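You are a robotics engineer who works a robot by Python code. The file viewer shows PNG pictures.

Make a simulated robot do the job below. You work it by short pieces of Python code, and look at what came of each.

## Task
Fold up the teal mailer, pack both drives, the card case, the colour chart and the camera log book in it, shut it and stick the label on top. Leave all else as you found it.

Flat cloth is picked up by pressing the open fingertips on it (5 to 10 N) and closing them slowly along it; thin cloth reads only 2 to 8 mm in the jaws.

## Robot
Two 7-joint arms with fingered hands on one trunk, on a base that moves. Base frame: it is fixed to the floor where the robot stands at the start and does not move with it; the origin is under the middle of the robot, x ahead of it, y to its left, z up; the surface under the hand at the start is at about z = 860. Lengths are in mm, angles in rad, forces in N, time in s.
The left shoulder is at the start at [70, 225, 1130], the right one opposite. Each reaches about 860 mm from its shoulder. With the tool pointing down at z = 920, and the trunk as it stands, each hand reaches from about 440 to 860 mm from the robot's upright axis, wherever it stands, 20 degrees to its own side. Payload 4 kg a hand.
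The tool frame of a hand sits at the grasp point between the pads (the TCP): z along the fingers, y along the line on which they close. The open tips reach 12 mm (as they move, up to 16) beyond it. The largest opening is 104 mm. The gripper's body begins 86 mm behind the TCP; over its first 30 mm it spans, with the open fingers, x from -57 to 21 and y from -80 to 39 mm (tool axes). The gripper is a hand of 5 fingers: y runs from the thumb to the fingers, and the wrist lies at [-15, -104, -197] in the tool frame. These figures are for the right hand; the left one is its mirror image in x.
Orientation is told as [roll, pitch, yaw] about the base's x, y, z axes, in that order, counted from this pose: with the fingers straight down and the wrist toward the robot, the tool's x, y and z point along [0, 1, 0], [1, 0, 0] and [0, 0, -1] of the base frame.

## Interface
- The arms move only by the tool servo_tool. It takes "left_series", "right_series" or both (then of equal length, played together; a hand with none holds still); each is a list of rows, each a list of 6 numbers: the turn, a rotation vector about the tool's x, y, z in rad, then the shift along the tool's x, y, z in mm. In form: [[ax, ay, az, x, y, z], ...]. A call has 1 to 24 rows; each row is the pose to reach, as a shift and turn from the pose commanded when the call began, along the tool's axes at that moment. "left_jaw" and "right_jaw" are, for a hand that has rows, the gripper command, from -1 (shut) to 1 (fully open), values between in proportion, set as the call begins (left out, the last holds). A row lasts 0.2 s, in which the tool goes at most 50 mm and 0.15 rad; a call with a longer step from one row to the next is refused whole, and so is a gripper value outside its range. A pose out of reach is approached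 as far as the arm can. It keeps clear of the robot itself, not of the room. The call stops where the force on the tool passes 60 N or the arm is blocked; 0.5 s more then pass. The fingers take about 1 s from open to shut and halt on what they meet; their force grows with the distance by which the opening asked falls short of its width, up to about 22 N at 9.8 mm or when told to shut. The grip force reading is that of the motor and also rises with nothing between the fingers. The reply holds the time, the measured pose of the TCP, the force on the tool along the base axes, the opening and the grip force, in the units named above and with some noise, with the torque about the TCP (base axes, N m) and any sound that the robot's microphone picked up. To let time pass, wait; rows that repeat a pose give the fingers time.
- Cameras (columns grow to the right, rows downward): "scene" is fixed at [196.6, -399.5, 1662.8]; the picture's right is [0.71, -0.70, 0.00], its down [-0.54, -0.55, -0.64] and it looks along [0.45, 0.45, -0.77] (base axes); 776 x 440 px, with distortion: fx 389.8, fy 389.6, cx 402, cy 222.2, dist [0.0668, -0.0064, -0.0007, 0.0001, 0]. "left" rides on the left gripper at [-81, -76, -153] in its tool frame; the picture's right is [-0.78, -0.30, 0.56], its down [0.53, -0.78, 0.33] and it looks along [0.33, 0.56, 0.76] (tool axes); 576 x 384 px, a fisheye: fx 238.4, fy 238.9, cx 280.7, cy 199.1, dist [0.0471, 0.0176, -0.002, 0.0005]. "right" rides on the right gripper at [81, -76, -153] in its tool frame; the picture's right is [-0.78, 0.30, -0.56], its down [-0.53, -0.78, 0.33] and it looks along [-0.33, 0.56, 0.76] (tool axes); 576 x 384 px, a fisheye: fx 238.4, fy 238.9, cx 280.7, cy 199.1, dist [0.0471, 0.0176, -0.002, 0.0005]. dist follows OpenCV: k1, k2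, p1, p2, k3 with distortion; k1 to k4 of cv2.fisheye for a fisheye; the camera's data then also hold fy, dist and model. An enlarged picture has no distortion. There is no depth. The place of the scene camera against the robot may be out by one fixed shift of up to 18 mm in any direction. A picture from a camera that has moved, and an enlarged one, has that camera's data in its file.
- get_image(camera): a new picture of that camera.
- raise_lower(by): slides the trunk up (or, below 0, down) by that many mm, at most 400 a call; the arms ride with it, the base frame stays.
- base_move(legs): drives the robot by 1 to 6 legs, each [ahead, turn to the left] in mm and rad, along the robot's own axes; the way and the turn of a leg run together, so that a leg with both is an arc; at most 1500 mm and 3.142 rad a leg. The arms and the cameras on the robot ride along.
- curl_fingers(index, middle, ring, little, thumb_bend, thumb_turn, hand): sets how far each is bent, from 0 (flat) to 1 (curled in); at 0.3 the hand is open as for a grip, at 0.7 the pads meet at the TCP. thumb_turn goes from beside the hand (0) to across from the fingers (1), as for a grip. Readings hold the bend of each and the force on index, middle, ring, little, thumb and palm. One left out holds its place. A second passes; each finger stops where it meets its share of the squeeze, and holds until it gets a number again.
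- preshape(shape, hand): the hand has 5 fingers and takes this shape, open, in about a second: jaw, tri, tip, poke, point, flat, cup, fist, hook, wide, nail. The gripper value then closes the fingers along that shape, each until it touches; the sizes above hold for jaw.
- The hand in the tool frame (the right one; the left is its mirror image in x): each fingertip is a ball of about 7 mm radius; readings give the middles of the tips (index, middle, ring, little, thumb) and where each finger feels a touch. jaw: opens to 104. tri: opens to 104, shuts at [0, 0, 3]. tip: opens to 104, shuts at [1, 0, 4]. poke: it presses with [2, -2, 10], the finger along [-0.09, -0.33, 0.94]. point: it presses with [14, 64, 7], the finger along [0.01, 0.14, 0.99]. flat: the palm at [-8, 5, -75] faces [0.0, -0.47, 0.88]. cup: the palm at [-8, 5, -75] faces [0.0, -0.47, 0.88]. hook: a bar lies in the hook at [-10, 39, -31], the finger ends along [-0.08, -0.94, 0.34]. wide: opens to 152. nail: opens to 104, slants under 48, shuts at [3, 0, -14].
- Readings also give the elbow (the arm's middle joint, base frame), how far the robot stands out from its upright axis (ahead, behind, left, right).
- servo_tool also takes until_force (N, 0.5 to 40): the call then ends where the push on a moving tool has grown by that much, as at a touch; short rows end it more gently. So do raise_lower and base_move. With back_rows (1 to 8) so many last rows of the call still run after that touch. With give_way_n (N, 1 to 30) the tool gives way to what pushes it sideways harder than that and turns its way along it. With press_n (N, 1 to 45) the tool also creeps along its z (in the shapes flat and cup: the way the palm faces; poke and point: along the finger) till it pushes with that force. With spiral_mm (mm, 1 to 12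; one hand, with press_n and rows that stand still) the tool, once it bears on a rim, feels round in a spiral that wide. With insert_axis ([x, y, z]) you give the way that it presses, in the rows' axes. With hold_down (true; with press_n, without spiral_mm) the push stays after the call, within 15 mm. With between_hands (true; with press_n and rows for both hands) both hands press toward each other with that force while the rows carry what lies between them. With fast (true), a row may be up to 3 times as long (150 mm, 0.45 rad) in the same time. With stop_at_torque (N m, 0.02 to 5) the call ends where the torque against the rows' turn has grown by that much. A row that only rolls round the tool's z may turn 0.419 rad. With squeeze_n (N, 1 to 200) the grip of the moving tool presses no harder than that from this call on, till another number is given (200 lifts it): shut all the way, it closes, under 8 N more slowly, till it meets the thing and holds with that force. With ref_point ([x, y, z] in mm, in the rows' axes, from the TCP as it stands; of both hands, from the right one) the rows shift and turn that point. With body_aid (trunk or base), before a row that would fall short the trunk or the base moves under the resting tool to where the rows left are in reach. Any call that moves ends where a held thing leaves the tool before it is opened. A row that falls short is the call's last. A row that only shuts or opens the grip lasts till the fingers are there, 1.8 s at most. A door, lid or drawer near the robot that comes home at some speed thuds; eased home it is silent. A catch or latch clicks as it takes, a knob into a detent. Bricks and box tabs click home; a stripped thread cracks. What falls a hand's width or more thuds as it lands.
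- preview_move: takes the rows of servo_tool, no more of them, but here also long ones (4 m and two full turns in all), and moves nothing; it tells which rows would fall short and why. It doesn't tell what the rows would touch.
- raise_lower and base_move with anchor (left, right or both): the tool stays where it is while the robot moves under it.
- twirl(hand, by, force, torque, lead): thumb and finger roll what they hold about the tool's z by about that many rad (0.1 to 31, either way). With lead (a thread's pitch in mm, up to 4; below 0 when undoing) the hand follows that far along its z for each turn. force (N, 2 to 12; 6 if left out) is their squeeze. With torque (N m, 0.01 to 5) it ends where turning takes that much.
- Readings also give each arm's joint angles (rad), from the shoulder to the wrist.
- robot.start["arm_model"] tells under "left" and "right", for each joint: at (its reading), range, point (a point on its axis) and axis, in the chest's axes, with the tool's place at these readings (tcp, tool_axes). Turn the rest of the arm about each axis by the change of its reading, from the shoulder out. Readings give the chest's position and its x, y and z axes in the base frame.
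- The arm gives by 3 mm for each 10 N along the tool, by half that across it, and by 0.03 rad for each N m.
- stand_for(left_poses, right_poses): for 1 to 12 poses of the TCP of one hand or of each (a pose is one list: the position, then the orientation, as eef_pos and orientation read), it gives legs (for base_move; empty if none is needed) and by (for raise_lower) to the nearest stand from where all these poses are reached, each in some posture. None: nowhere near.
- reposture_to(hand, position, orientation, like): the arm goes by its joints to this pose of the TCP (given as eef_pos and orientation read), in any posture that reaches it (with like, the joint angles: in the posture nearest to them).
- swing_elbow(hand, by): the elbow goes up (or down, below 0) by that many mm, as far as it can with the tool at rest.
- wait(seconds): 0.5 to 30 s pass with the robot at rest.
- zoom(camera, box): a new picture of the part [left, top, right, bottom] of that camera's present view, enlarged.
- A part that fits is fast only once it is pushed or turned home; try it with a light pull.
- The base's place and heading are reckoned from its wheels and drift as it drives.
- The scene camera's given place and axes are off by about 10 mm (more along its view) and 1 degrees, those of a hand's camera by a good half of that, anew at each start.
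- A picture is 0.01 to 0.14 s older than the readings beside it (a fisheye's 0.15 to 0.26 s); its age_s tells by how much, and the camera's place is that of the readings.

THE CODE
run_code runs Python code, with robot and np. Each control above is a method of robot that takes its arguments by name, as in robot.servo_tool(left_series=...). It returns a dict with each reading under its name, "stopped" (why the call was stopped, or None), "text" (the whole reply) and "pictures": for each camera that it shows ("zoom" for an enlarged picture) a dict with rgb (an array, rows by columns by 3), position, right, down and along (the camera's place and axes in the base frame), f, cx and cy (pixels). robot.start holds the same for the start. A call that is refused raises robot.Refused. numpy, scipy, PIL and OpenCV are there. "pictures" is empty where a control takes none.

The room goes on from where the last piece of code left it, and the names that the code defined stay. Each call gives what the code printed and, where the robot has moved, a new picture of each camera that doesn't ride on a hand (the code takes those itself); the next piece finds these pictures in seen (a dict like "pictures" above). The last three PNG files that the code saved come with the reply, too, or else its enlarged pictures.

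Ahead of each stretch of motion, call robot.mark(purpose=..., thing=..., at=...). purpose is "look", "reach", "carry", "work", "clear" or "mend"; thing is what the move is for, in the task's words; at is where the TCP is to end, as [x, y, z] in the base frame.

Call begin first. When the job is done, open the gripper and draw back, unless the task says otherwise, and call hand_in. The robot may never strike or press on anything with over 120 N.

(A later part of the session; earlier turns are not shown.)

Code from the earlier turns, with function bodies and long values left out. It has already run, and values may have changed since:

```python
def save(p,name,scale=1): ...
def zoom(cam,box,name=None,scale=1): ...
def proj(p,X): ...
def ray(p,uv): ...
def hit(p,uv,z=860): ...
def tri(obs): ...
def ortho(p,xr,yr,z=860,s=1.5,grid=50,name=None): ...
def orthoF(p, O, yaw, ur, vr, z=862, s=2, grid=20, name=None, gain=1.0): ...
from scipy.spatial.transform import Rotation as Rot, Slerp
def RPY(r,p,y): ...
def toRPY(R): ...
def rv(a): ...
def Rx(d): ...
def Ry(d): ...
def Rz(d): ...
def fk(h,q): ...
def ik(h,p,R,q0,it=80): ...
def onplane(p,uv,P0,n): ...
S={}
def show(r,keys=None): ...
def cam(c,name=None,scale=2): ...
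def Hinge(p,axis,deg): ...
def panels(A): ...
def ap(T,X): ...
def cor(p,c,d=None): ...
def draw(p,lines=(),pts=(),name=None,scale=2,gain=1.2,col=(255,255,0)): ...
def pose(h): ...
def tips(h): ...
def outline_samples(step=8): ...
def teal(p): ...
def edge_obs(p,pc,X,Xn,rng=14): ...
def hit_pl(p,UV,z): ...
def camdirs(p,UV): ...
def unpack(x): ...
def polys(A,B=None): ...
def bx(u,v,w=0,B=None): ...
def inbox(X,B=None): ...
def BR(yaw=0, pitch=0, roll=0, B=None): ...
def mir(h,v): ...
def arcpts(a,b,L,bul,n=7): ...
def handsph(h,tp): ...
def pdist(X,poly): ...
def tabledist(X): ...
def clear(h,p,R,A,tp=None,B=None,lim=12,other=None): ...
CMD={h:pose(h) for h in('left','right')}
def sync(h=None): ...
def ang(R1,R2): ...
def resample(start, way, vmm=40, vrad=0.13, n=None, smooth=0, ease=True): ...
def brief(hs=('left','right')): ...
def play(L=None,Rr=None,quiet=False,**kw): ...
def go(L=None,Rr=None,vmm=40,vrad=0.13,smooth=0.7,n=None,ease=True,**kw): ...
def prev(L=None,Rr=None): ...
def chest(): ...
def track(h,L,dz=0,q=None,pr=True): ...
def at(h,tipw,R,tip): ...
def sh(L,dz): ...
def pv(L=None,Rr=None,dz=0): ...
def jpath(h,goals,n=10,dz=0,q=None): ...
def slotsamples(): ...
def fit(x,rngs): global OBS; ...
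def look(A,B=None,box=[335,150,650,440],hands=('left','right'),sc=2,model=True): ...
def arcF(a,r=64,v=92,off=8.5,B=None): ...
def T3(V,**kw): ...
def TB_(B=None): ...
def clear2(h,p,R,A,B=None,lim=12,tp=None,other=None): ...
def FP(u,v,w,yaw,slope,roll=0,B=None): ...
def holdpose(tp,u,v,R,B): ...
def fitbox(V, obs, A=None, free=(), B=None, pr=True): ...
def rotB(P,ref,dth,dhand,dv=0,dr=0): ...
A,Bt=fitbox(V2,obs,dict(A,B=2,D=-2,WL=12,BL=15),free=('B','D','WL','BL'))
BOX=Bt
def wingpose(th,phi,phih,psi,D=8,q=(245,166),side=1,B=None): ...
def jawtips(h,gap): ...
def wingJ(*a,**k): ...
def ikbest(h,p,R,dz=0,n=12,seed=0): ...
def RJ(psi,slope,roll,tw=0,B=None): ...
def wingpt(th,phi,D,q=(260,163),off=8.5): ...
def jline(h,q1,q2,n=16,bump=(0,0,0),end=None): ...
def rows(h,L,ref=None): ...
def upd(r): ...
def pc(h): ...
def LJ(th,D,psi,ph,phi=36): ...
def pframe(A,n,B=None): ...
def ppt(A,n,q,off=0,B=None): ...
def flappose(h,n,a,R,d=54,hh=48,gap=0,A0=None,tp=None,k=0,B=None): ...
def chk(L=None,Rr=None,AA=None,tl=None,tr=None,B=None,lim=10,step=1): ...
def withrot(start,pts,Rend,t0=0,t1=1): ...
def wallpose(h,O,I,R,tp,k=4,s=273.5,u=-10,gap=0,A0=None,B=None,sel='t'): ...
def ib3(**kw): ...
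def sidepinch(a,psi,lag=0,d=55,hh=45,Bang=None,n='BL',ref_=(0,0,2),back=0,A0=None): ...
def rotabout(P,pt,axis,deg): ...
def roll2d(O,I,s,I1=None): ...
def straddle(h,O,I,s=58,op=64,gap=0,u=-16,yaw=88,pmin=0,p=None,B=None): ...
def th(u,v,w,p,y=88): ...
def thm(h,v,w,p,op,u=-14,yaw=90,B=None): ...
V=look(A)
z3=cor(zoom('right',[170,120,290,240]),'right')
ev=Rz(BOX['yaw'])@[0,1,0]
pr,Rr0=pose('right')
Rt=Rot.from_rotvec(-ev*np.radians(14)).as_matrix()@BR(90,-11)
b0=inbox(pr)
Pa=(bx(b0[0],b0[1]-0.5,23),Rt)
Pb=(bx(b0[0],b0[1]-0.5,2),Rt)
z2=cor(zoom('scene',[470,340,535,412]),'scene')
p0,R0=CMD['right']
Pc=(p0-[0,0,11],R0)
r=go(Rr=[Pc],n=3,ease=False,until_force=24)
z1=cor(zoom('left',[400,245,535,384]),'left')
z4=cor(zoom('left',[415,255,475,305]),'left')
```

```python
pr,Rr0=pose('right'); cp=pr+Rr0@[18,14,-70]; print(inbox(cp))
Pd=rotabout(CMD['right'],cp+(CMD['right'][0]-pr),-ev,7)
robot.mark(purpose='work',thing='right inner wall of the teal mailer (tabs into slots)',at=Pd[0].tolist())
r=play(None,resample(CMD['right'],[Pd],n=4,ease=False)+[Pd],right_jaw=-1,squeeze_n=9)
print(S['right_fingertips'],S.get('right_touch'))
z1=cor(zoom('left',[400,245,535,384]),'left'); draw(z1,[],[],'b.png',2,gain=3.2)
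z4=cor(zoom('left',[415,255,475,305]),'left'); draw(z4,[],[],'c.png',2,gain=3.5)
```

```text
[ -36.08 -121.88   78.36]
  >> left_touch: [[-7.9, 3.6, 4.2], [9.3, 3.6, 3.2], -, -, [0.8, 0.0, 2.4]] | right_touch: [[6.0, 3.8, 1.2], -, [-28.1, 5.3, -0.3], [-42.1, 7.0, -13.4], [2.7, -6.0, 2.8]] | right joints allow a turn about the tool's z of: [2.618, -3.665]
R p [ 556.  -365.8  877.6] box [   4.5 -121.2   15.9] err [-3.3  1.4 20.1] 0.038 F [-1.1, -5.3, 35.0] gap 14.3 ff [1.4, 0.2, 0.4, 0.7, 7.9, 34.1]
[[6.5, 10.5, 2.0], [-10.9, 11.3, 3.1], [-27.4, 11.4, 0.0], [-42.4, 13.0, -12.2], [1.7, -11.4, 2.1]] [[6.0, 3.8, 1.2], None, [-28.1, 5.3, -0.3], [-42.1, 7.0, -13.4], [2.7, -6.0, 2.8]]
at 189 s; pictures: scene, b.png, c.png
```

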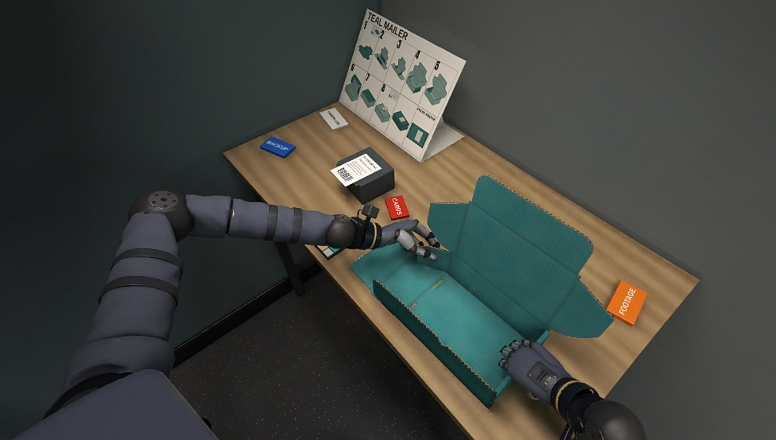

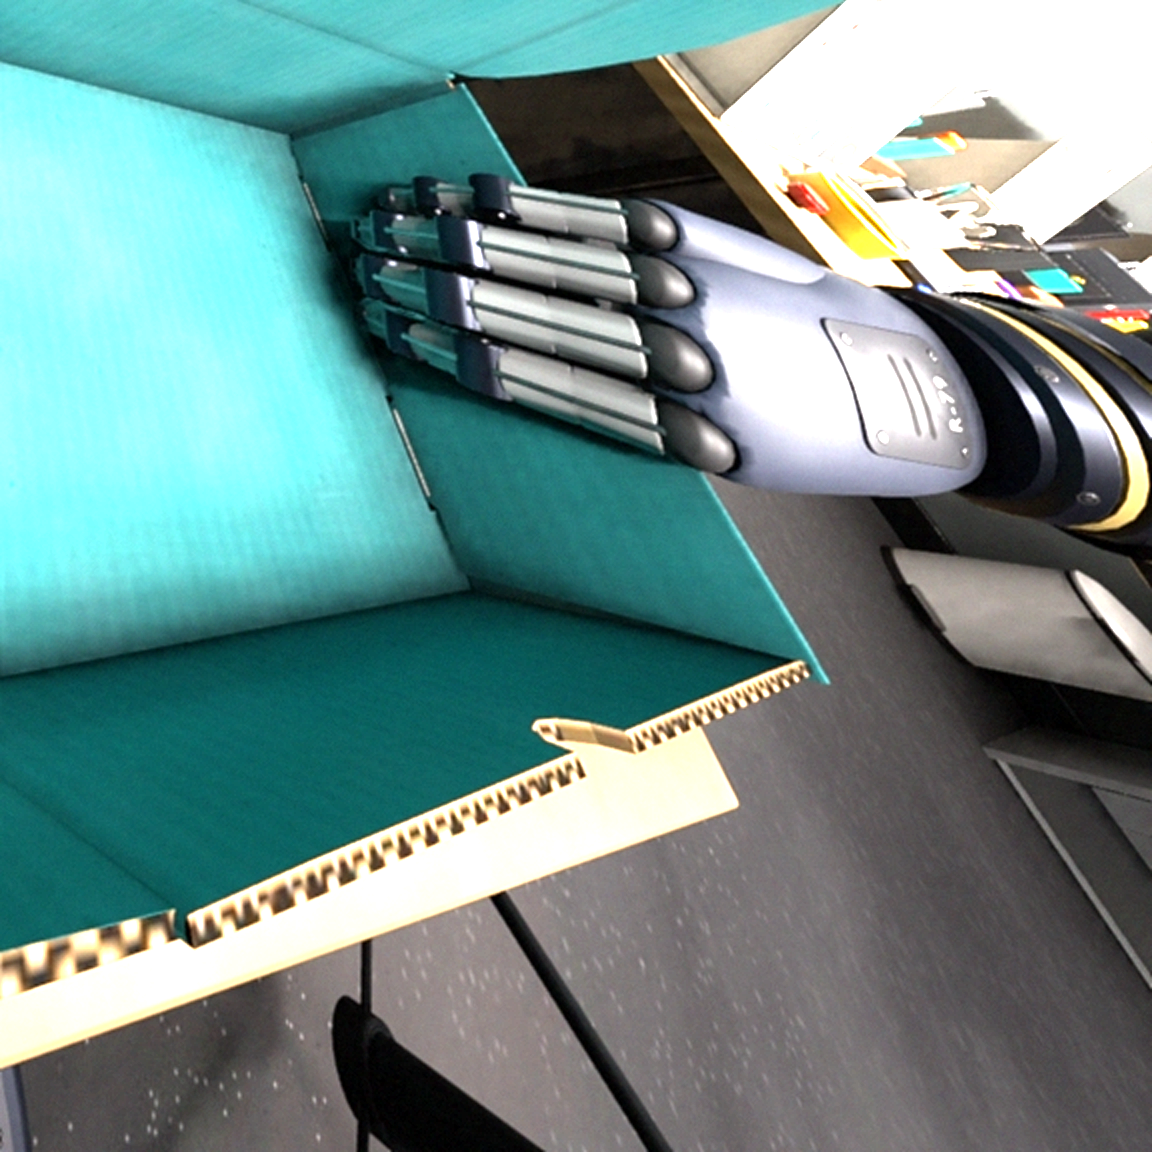

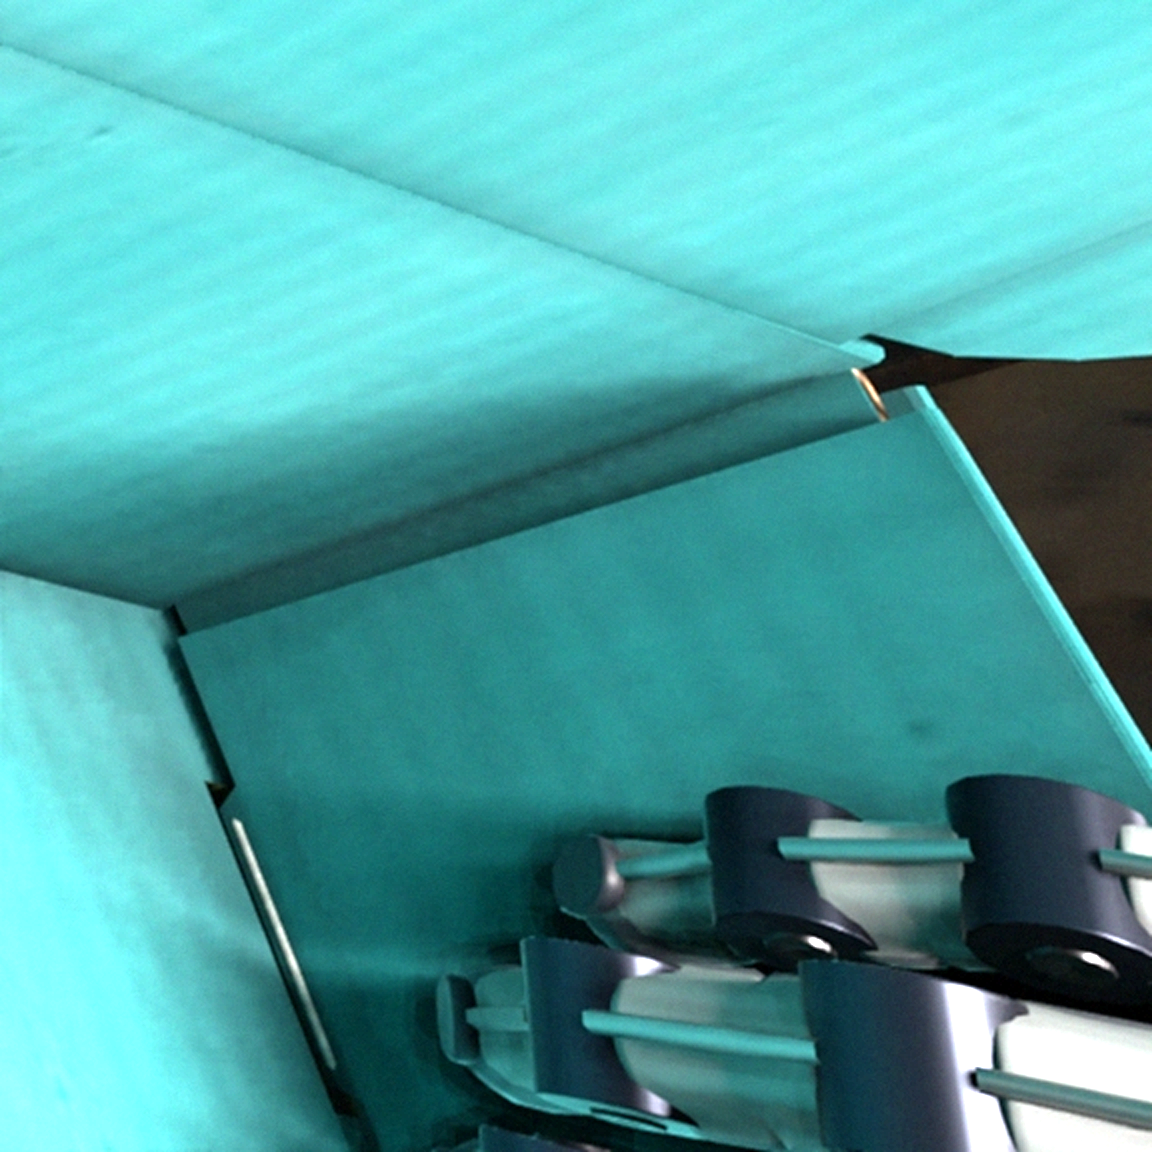

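```python
z=zoom('scene',[395,45,460,110]); draw(z,[],[],'a.png',2,gain=1.3)
z=zoom('left',[30,0,150,70]); draw(z,[],[],'b.png',2,gain=1.1)
z=zoom('left',[432,325,462,362]); draw(z,[],[],'c.png',2,gain=3.5)
```

```text
at 189 s; pictures: a.png, b.png, c.png
```

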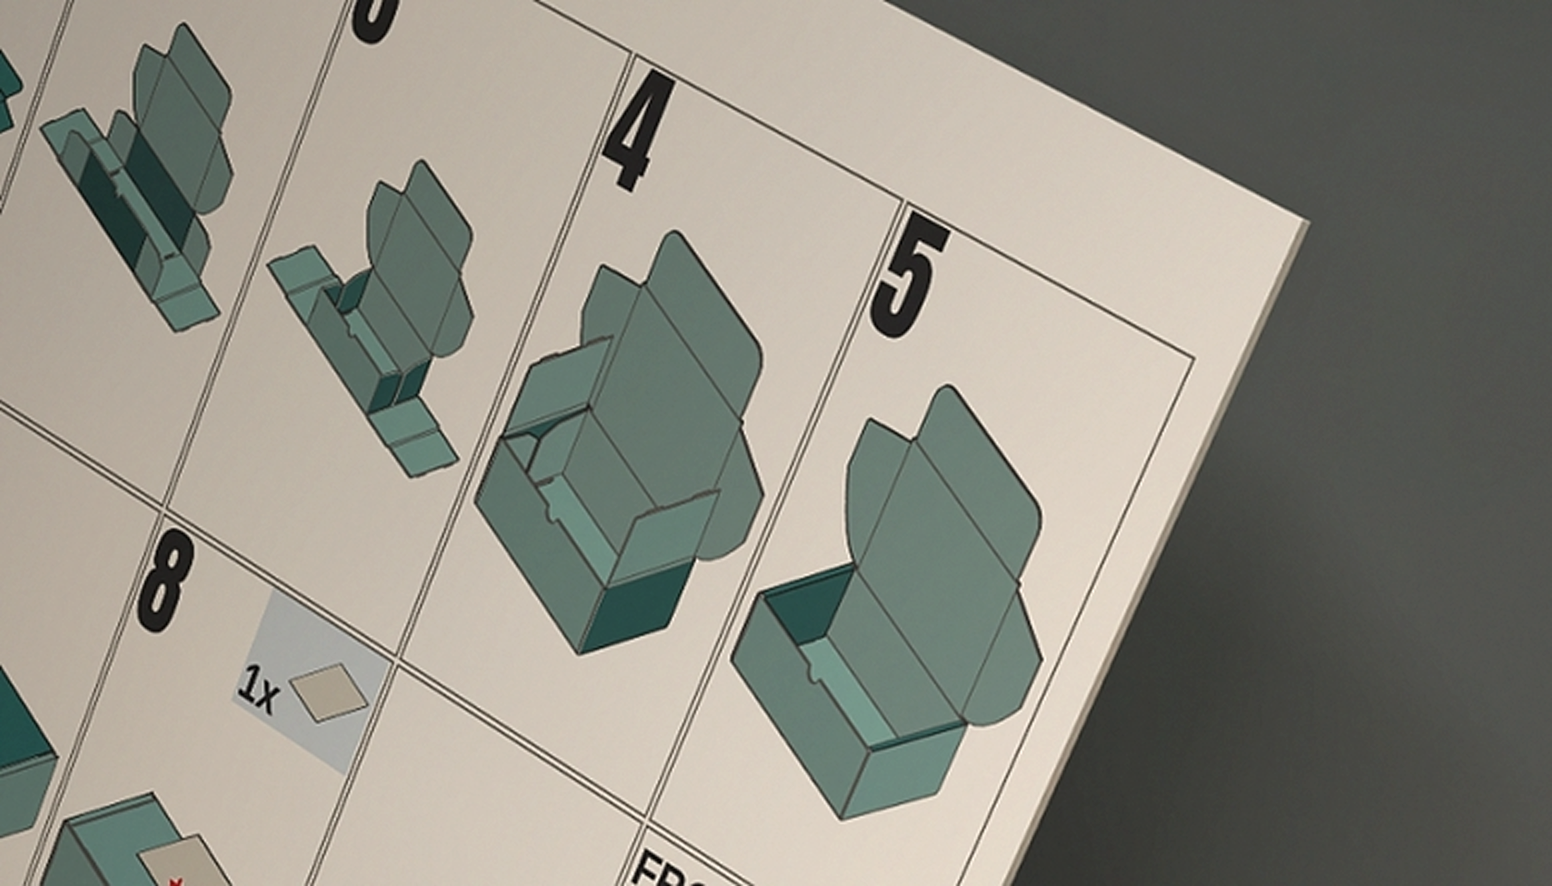

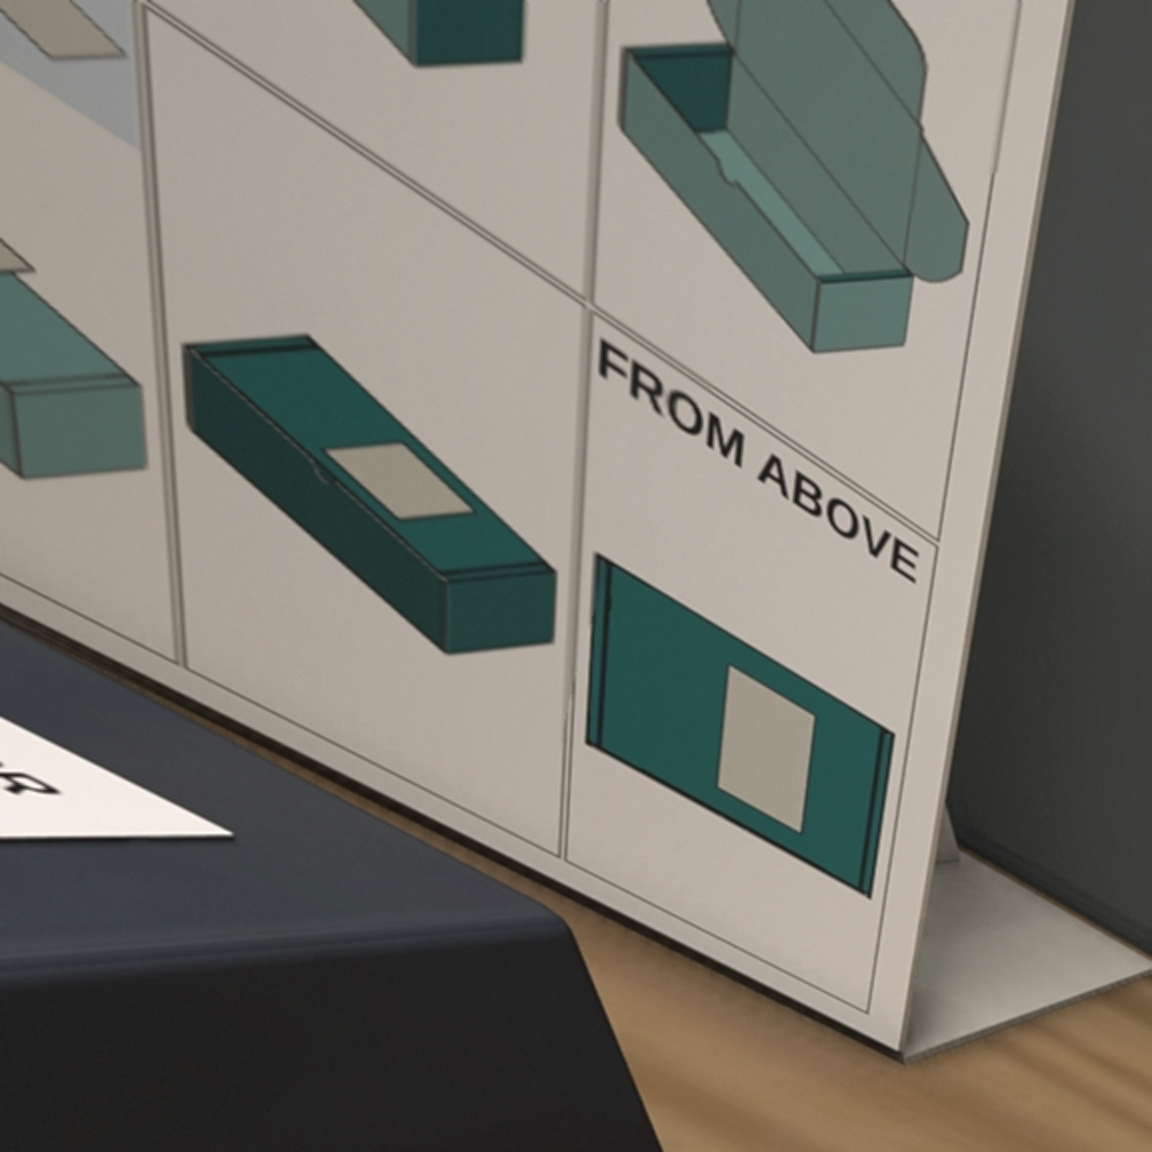

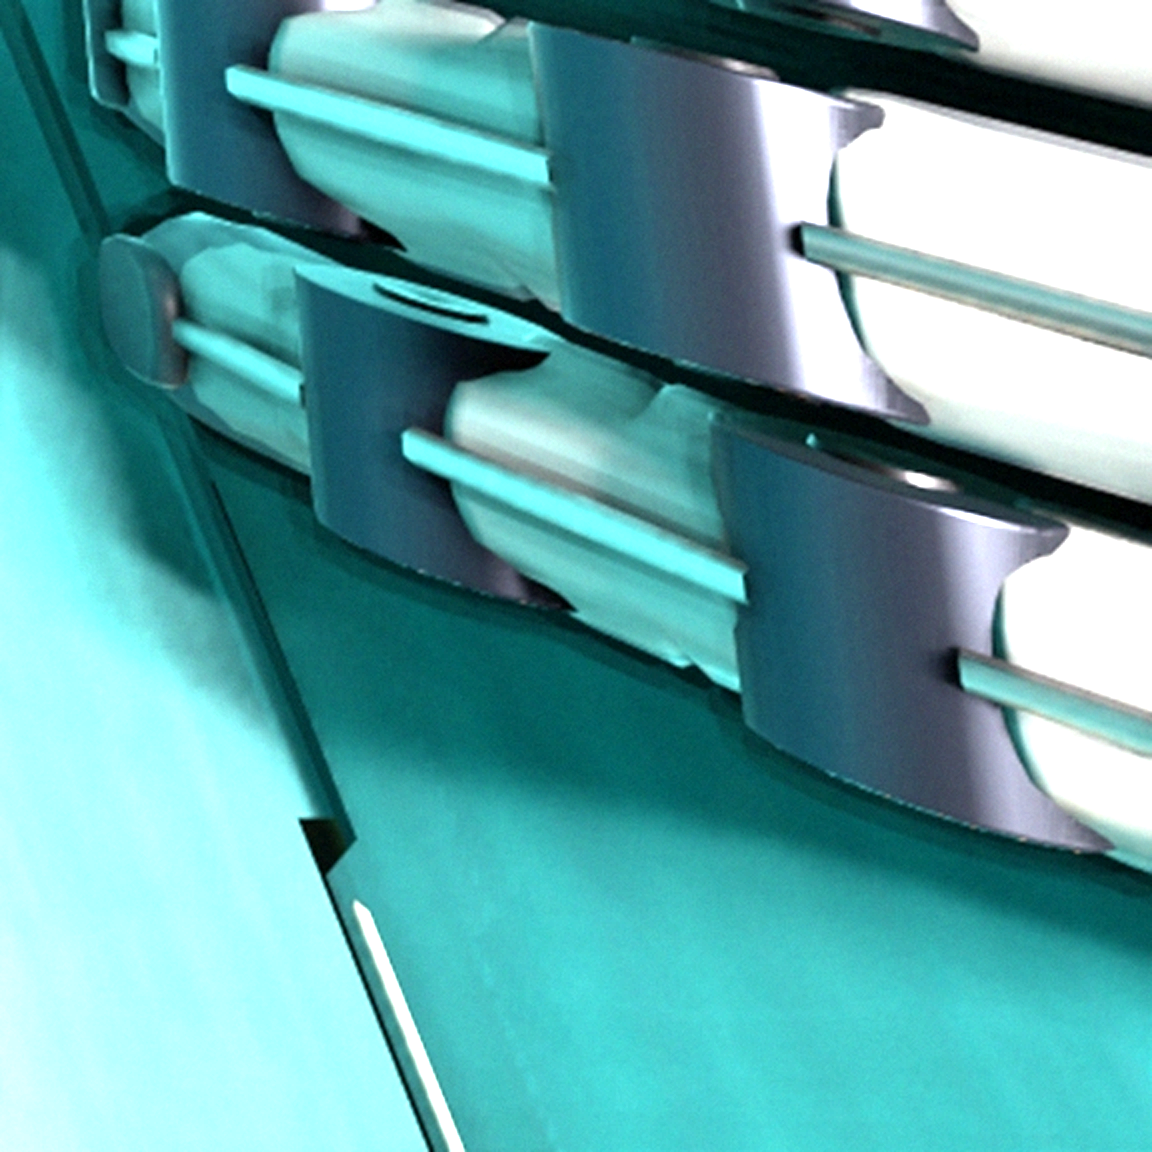

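```python
sync('left')
LB=rotabout(CMD['left'],bx(81.5,0,0),-ev,7)
p0,R0=CMD['right']; Pe=(p0+[0,-1.5,-4],R0)
robot.mark(purpose='work',thing='right inner wall of the teal mailer (tabs into slots)',at=Pe[0].tolist())
r=play(resample(CMD['left'],[LB],n=3,ease=False),None)
r=play(None,[Pe,Pe],right_jaw=-1,squeeze_n=13)
print(S['right_fingertips'],S.get('right_touch'))
z1=cor(zoom('left',[400,245,535,384]),'left'); draw(z1,[],[],'b.png',2,gain=3.2)
z4=cor(zoom('left',[415,255,475,305]),'left'); draw(z4,[],[],'c.png',2,gain=3.5)
```

```text
>> left_touch: [[-7.8, 4.5, 3.3], [8.9, 2.6, 2.9], -, -, [1.3, -0.1, 1.9]] | right_touch: [[6.3, 3.8, 1.5], -, [-28.2, 5.2, -1.5], [-42.7, 8.4, -13.3], [1.9, -6.4, 3.2]] | left joints allow a turn about the tool's z of: [2.094, -0.524]
L p [619.5 -89.1 914. ] box [ 61.2 156.9  52.3] err [ 0.2 -0.4 -0.9] 0.012 F [2.5, 2.0, 1.0] gap 2.0 ff [14.0, 8.5, 0.0, 0.0, 18.6, 0.0]
  >> left_touch: [[-8.0, 5.5, 4.2], [8.0, 3.1, 4.2], -, -, [1.0, 0.4, 1.7]] | right_touch: [[5.5, 3.4, 2.0], [-10.9, 4.0, 1.8], [-28.2, 4.8, -1.0], [-41.6, 7.9, -12.5], [1.7, -4.8, 1.6]] | right joints allow a turn about the tool's z of: [2.618, -3.665]
R p [ 556.3 -365.6  877.6] box [   4.8 -121.    15.9] err [-3.   3.1 24.1] 0.034 F [0.0, -2.7, 43.9] gap 12.9 ff [3.7, 1.5, 1.0, 2.0, 11.7, 42.0]
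[[6.3, 8.6, 2.8], [-10.9, 9.3, 2.6], [-27.4, 11.4, 0.0], [-42.4, 13.2, -12.2], [1.6, -10.8, 0.5]] [[5.5, 3.4, 2.0], [-10.9, 4.0, 1.8], [-28.2, 4.8, -1.0], [-41.6, 7.9, -12.5], [1.7, -4.8, 1.6]]
at 191 s; pictures: scene, b.png, c.png
```

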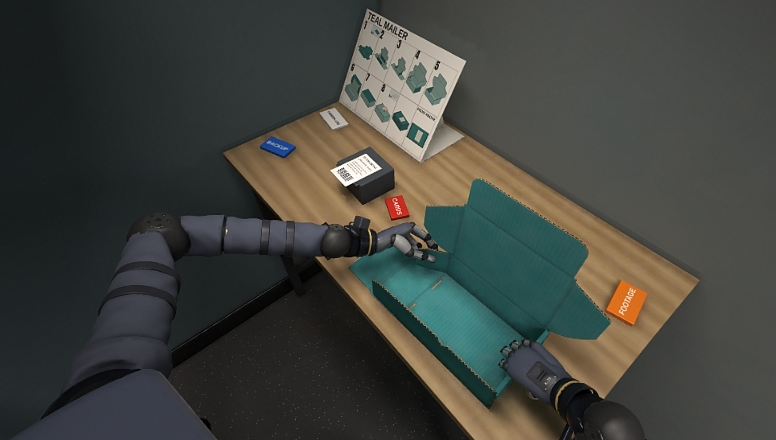

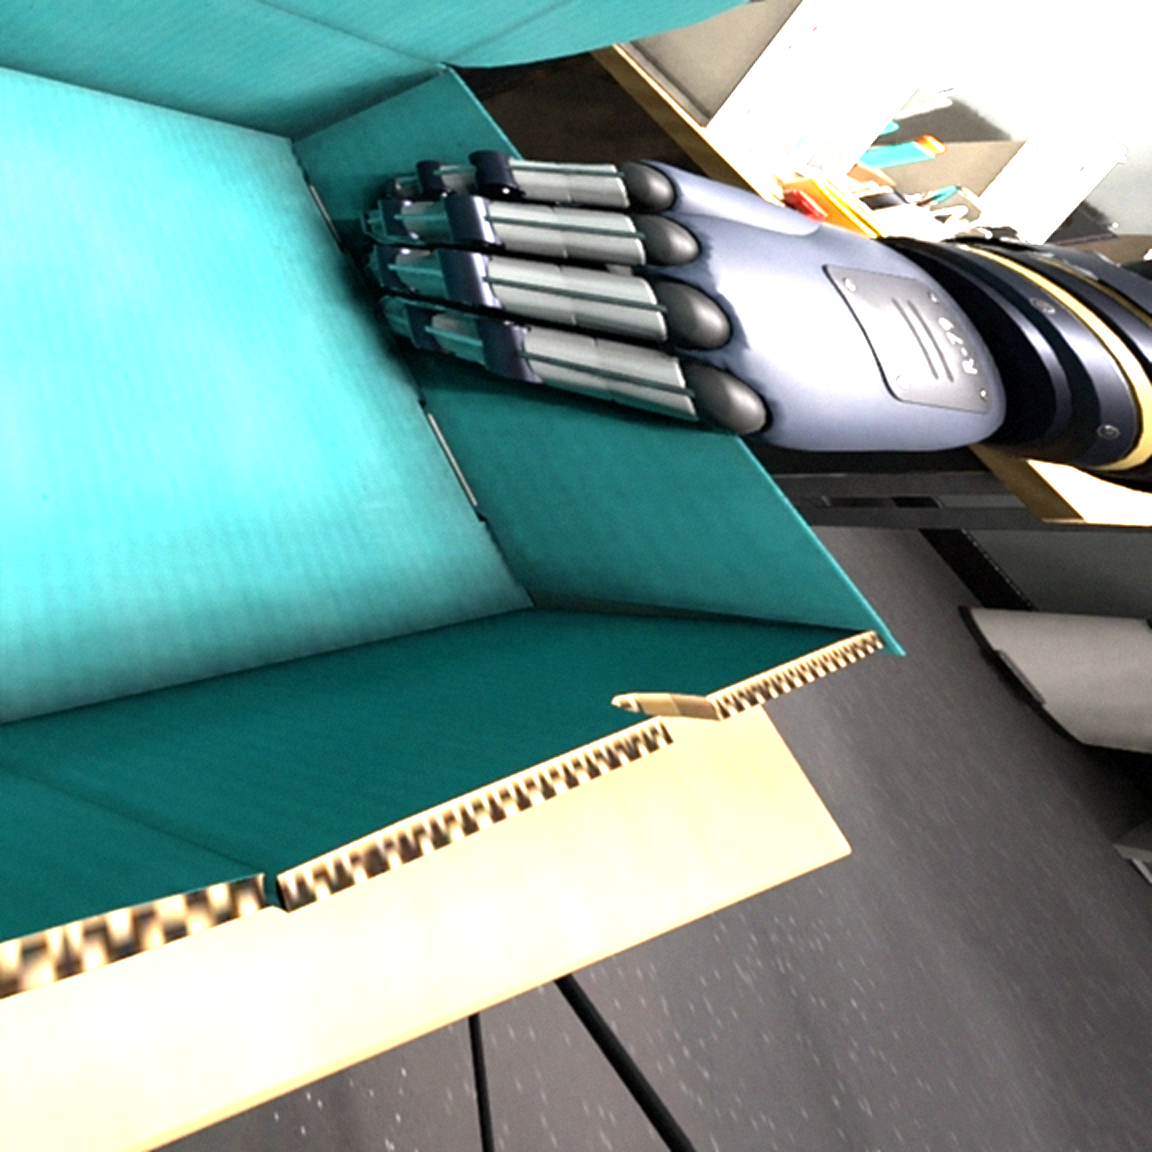

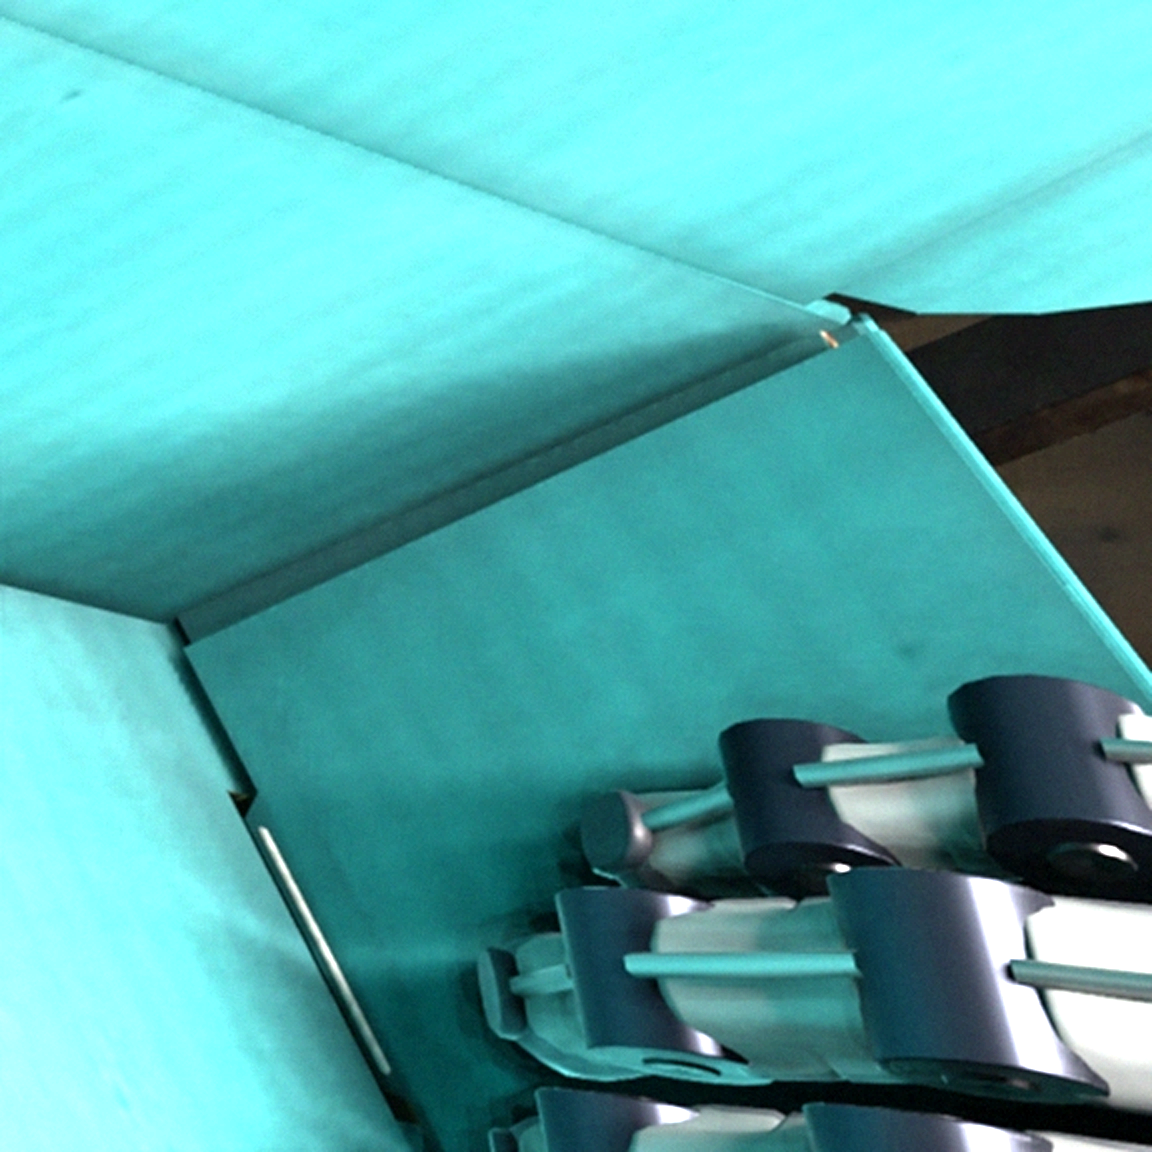

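```python
print([k for k in S if 'left' not in k and 'right' not in k]); print([k for k in robot.start if 'left' not in k and 'right' not in k]); print(r['text'][:300]); print(r['text'][-500:])
z3=cor(zoom('right',[150,100,330,280]),'right'); draw(z3,[],[],'a.png',2,gain=2.0)
z2=cor(zoom('scene',[480,375,520,412]),'scene'); draw(z2,[],[],'b.png',2,gain=2.2)
```

```text
['stopped', 'time_s', 'robot x, y, heading', 'stands out', 'chest position', 'chest axes', 'arm_model']
['stopped', 'text', 'time_s', 'robot x, y, heading', 'stands out', 'chest position', 'chest axes', 'pictures', 'arm_model']
time_s: 190.8
left_eef_pos: [618.8, -88.7, 916.4]
left_orientation: [-1.14, -0.02, 0.295]
left_wrist_force: [2.9, 1.8, -0.8]
left_wrist_torque: [-0.01, 0.06, 0.1]
left_finger_gap: 2.0
left_finger_force: 22.4
left_shape: tri
left_bend: [0.69, 0.71, 1.0, 1.0, 0.7, 1.0]
left_finger forces: [13.7, 8.4, 
 1.8], [-28.2, 4.8, -1.0], [-41.6, 7.9, -12.5], [1.7, -4.8, 1.6]]
right_joint angles: [0.799, 1.025, -0.911, 2.012, 1.473, -0.824, -0.749]
right_elbow: [334.6, -762.0, 1010.7]
right joints allow a turn about the tool's z of: [2.618, -3.665]
trunk travel left (down, up): [-625.0, 315.0]
robot x, y, heading: [35.7, -311.2, 0.193]
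stands out: [661.0, 270.0, 552.0, 576.0]
chest position: [32.2, -311.1, 1129.7]
chest axes: [[0.9821, 0.1886, 0.0036], [-0.1886, 0.9821, -0.0012], [-0.0038, 0.0005, 1.0]]
at 191 s; pictures: a.png, b.png
```

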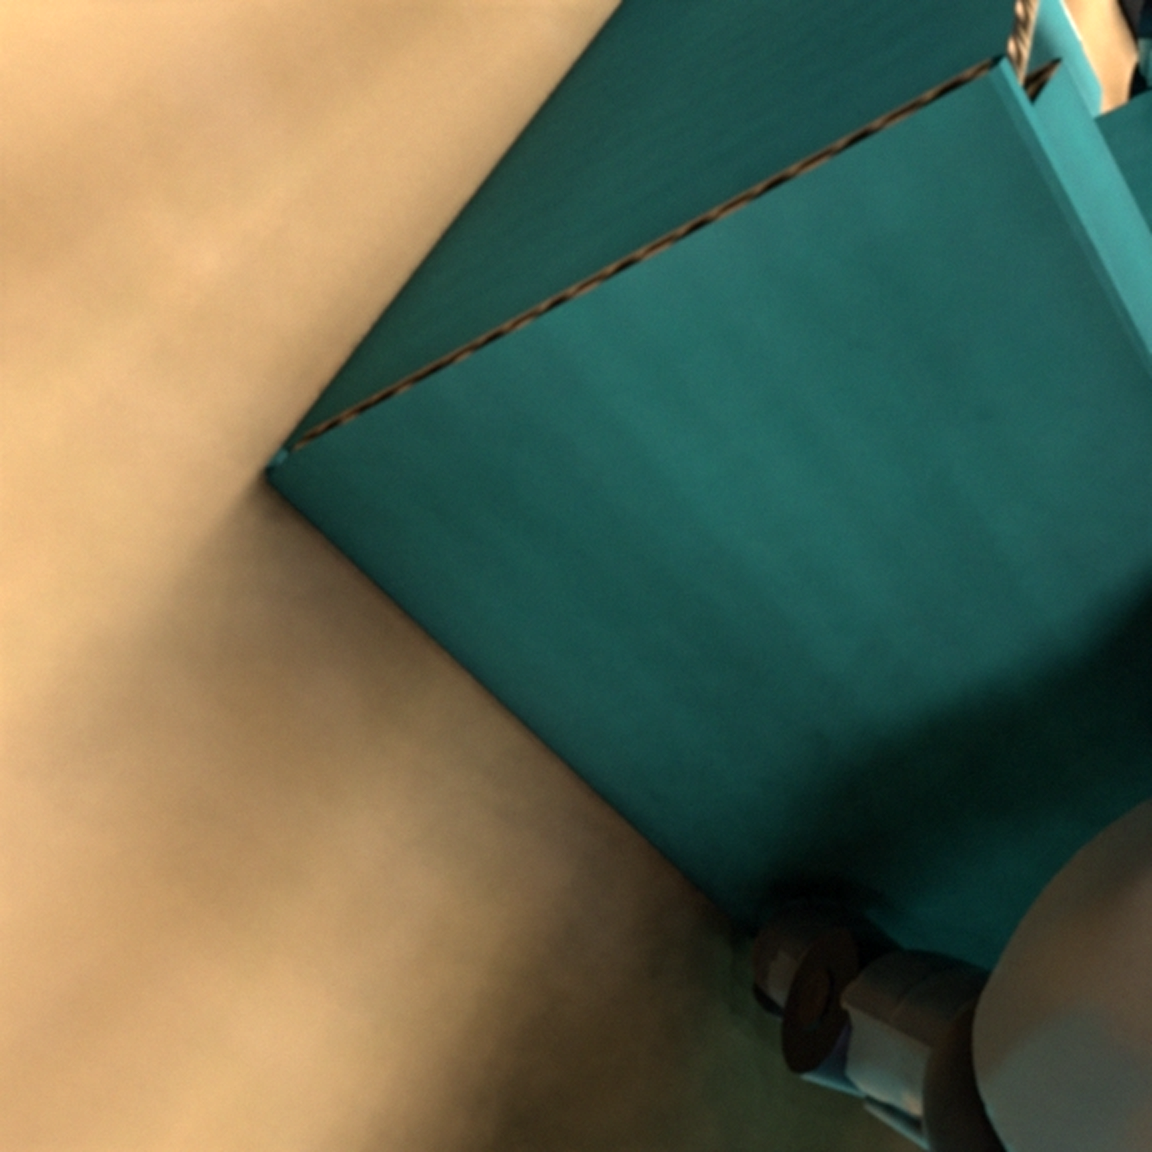

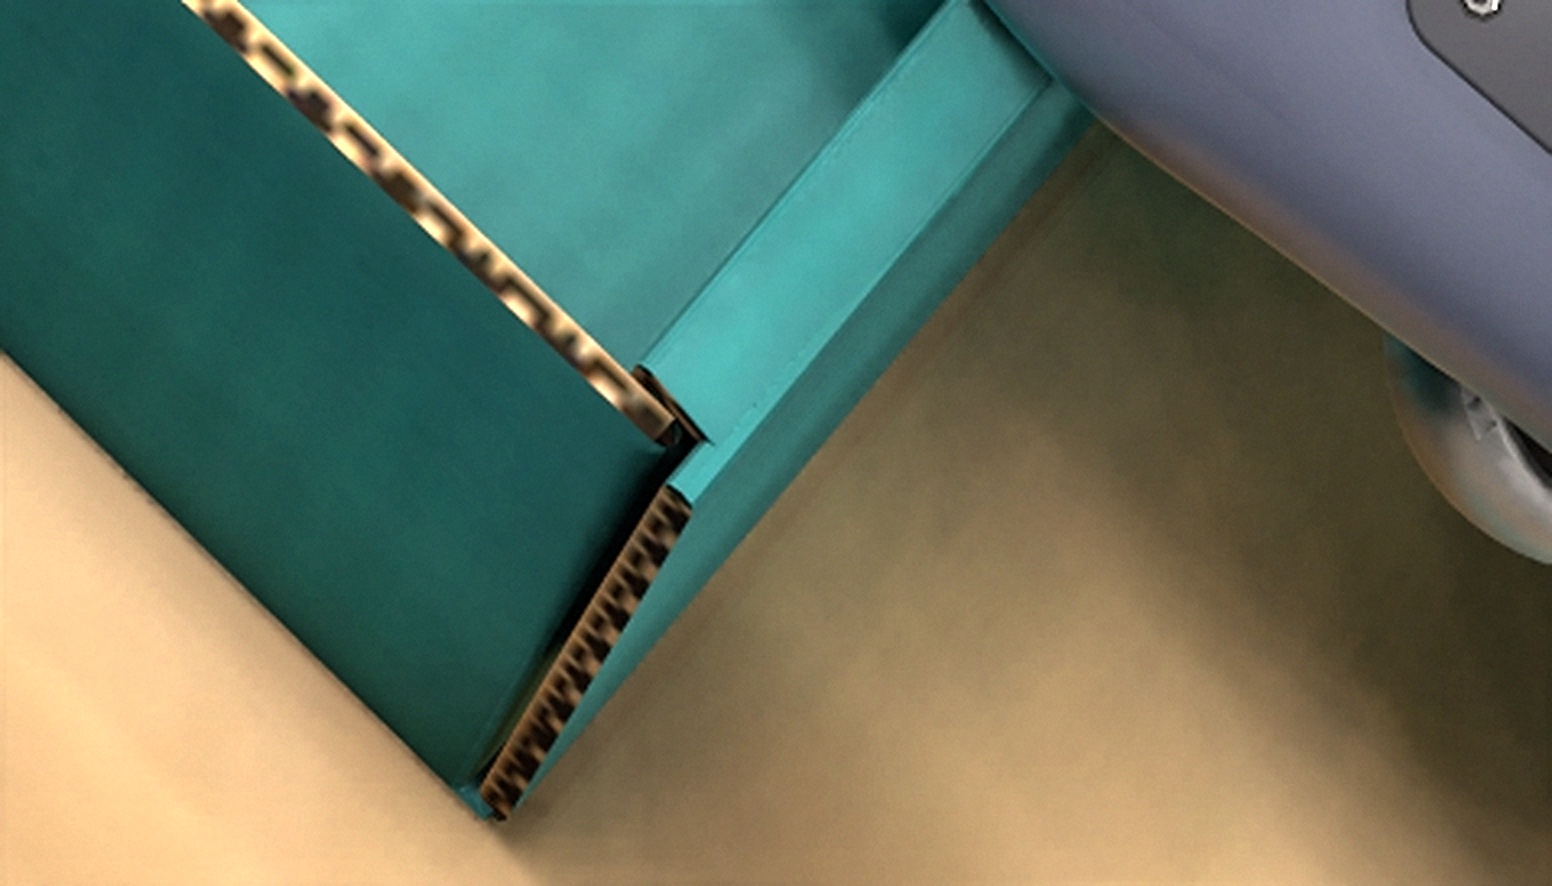

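```python
import inspect
A.update(B=89,D=-8,BL=22)
brief()
V=look(A,model=False)
```

```text
L p [618.8 -88.7 916.4] box [ 60.5 157.3  54.7] err [-0.5  0.   1.5] 0.01 F [2.9, 1.8, -0.8] gap 2.0 ff [13.7, 8.4, 0.0, 0.0, 18.6, 0.0]
R p [ 556.3 -365.6  877.6] box [   4.8 -121.    15.9] err [-3.   3.1 24.1] 0.034 F [0.0, -2.7, 43.9] gap 12.9 ff [3.7, 1.5, 1.0, 2.0, 11.7, 42.0]
at 191 s; pictures: a.png, b.png, c.png
```

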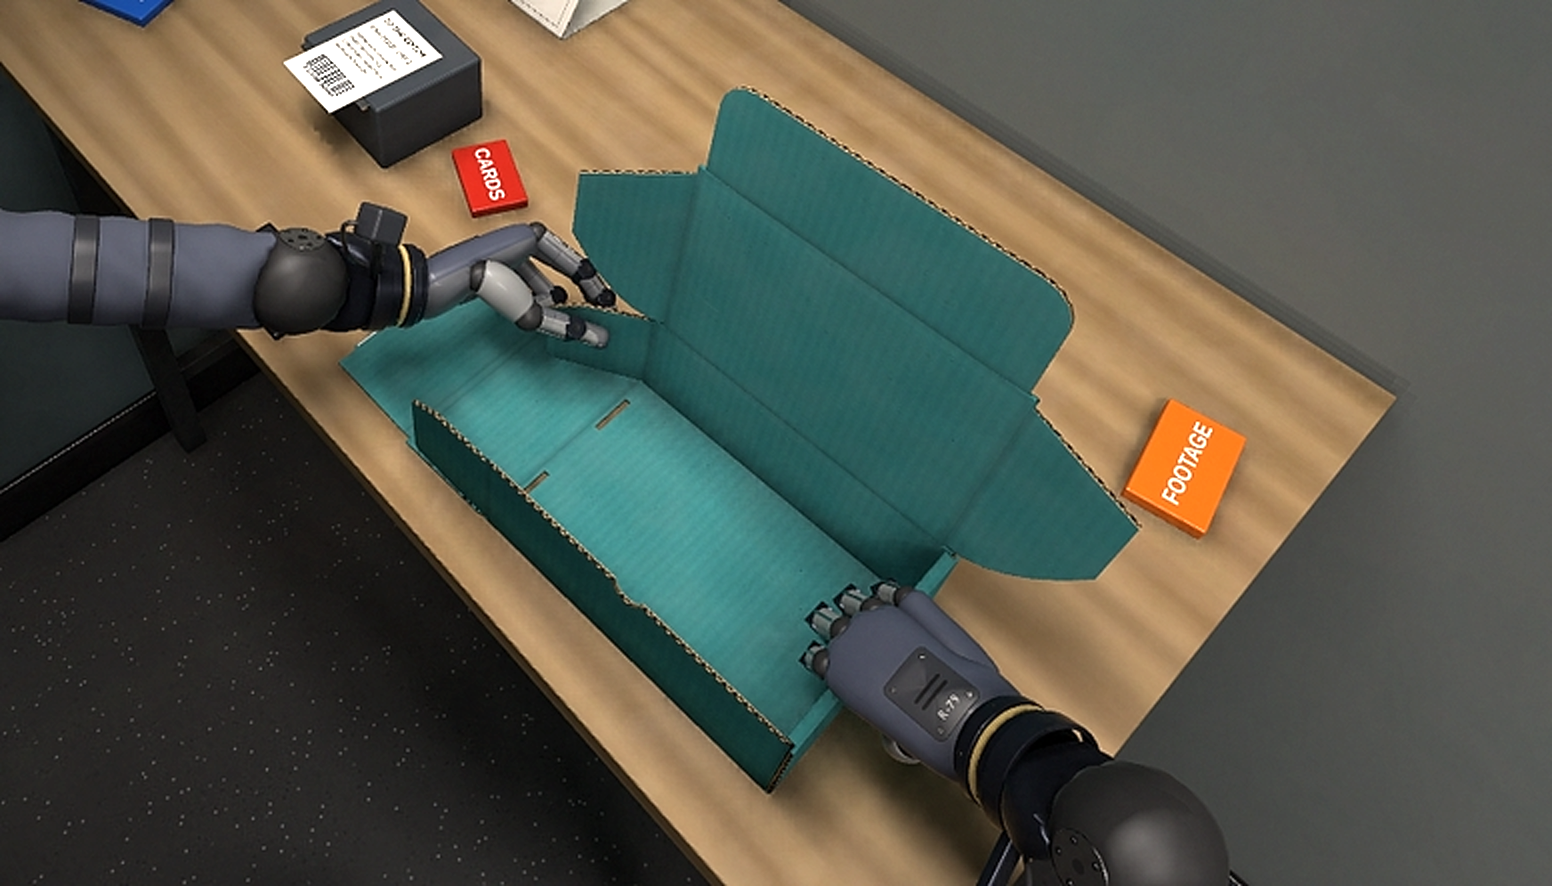

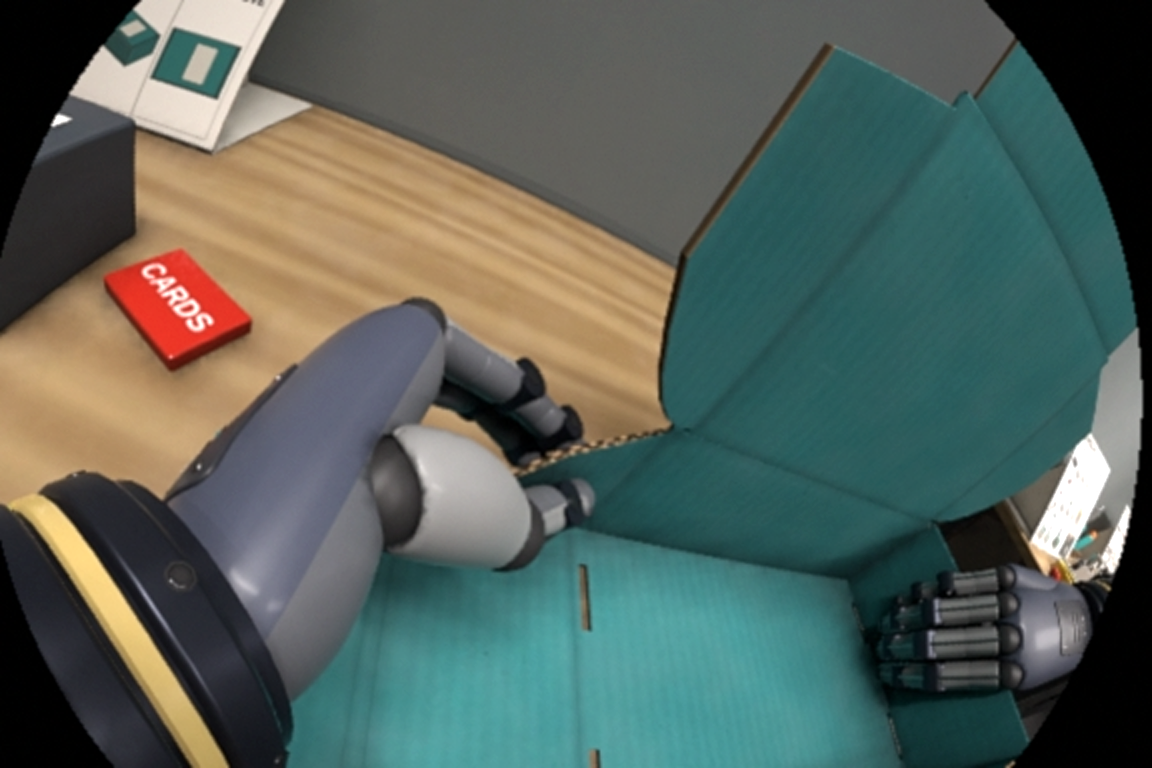

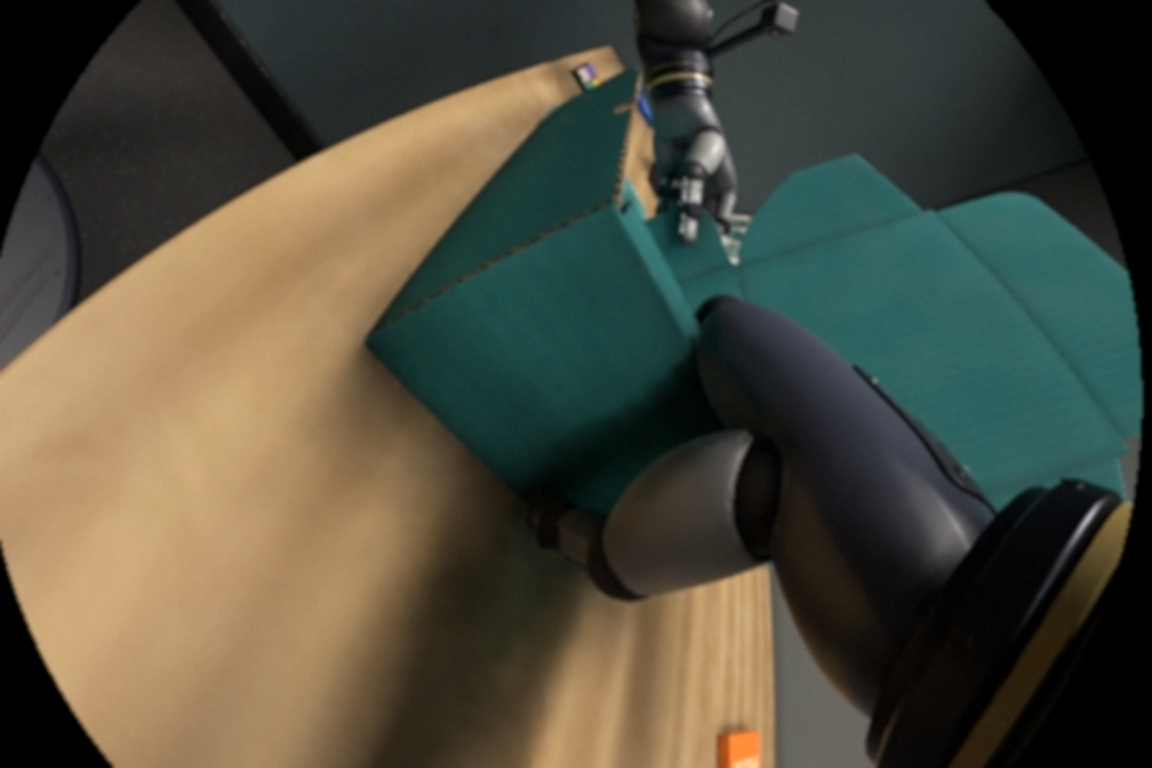

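```python
z1=cor(zoom('left',[400,275,496,384]),'left'); draw(z1,[],[],'a.png',2,gain=2.2)
z2=cor(zoom('left',[250,260,346,384]),'left'); draw(z2,[],[],'b.png',2,gain=1.5)
z3=cor(zoom('right',[260,60,390,190]),'right'); draw(z3,[],[],'c.png',2,gain=2.2)
print(S['right_touch'] if 'right_touch' in S else None); print([inbox(t).round(1) for t in tips('right')])
```

```text
[[5.5, 3.4, 2.0], [-10.9, 4.0, 1.8], [-28.2, 4.8, -1.0], [-41.6, 7.9, -12.5], [1.7, -4.8, 1.6]]
[array([  -0.8, -112. ,   12.9]), array([  15.3, -111.5,   18.9]), array([  29.9, -110.1,   27.2]), array([  40. , -111. ,   43.8]), array([   4. , -131.5,   12.8])]
at 191 s; pictures: a.png, b.png, c.png
```

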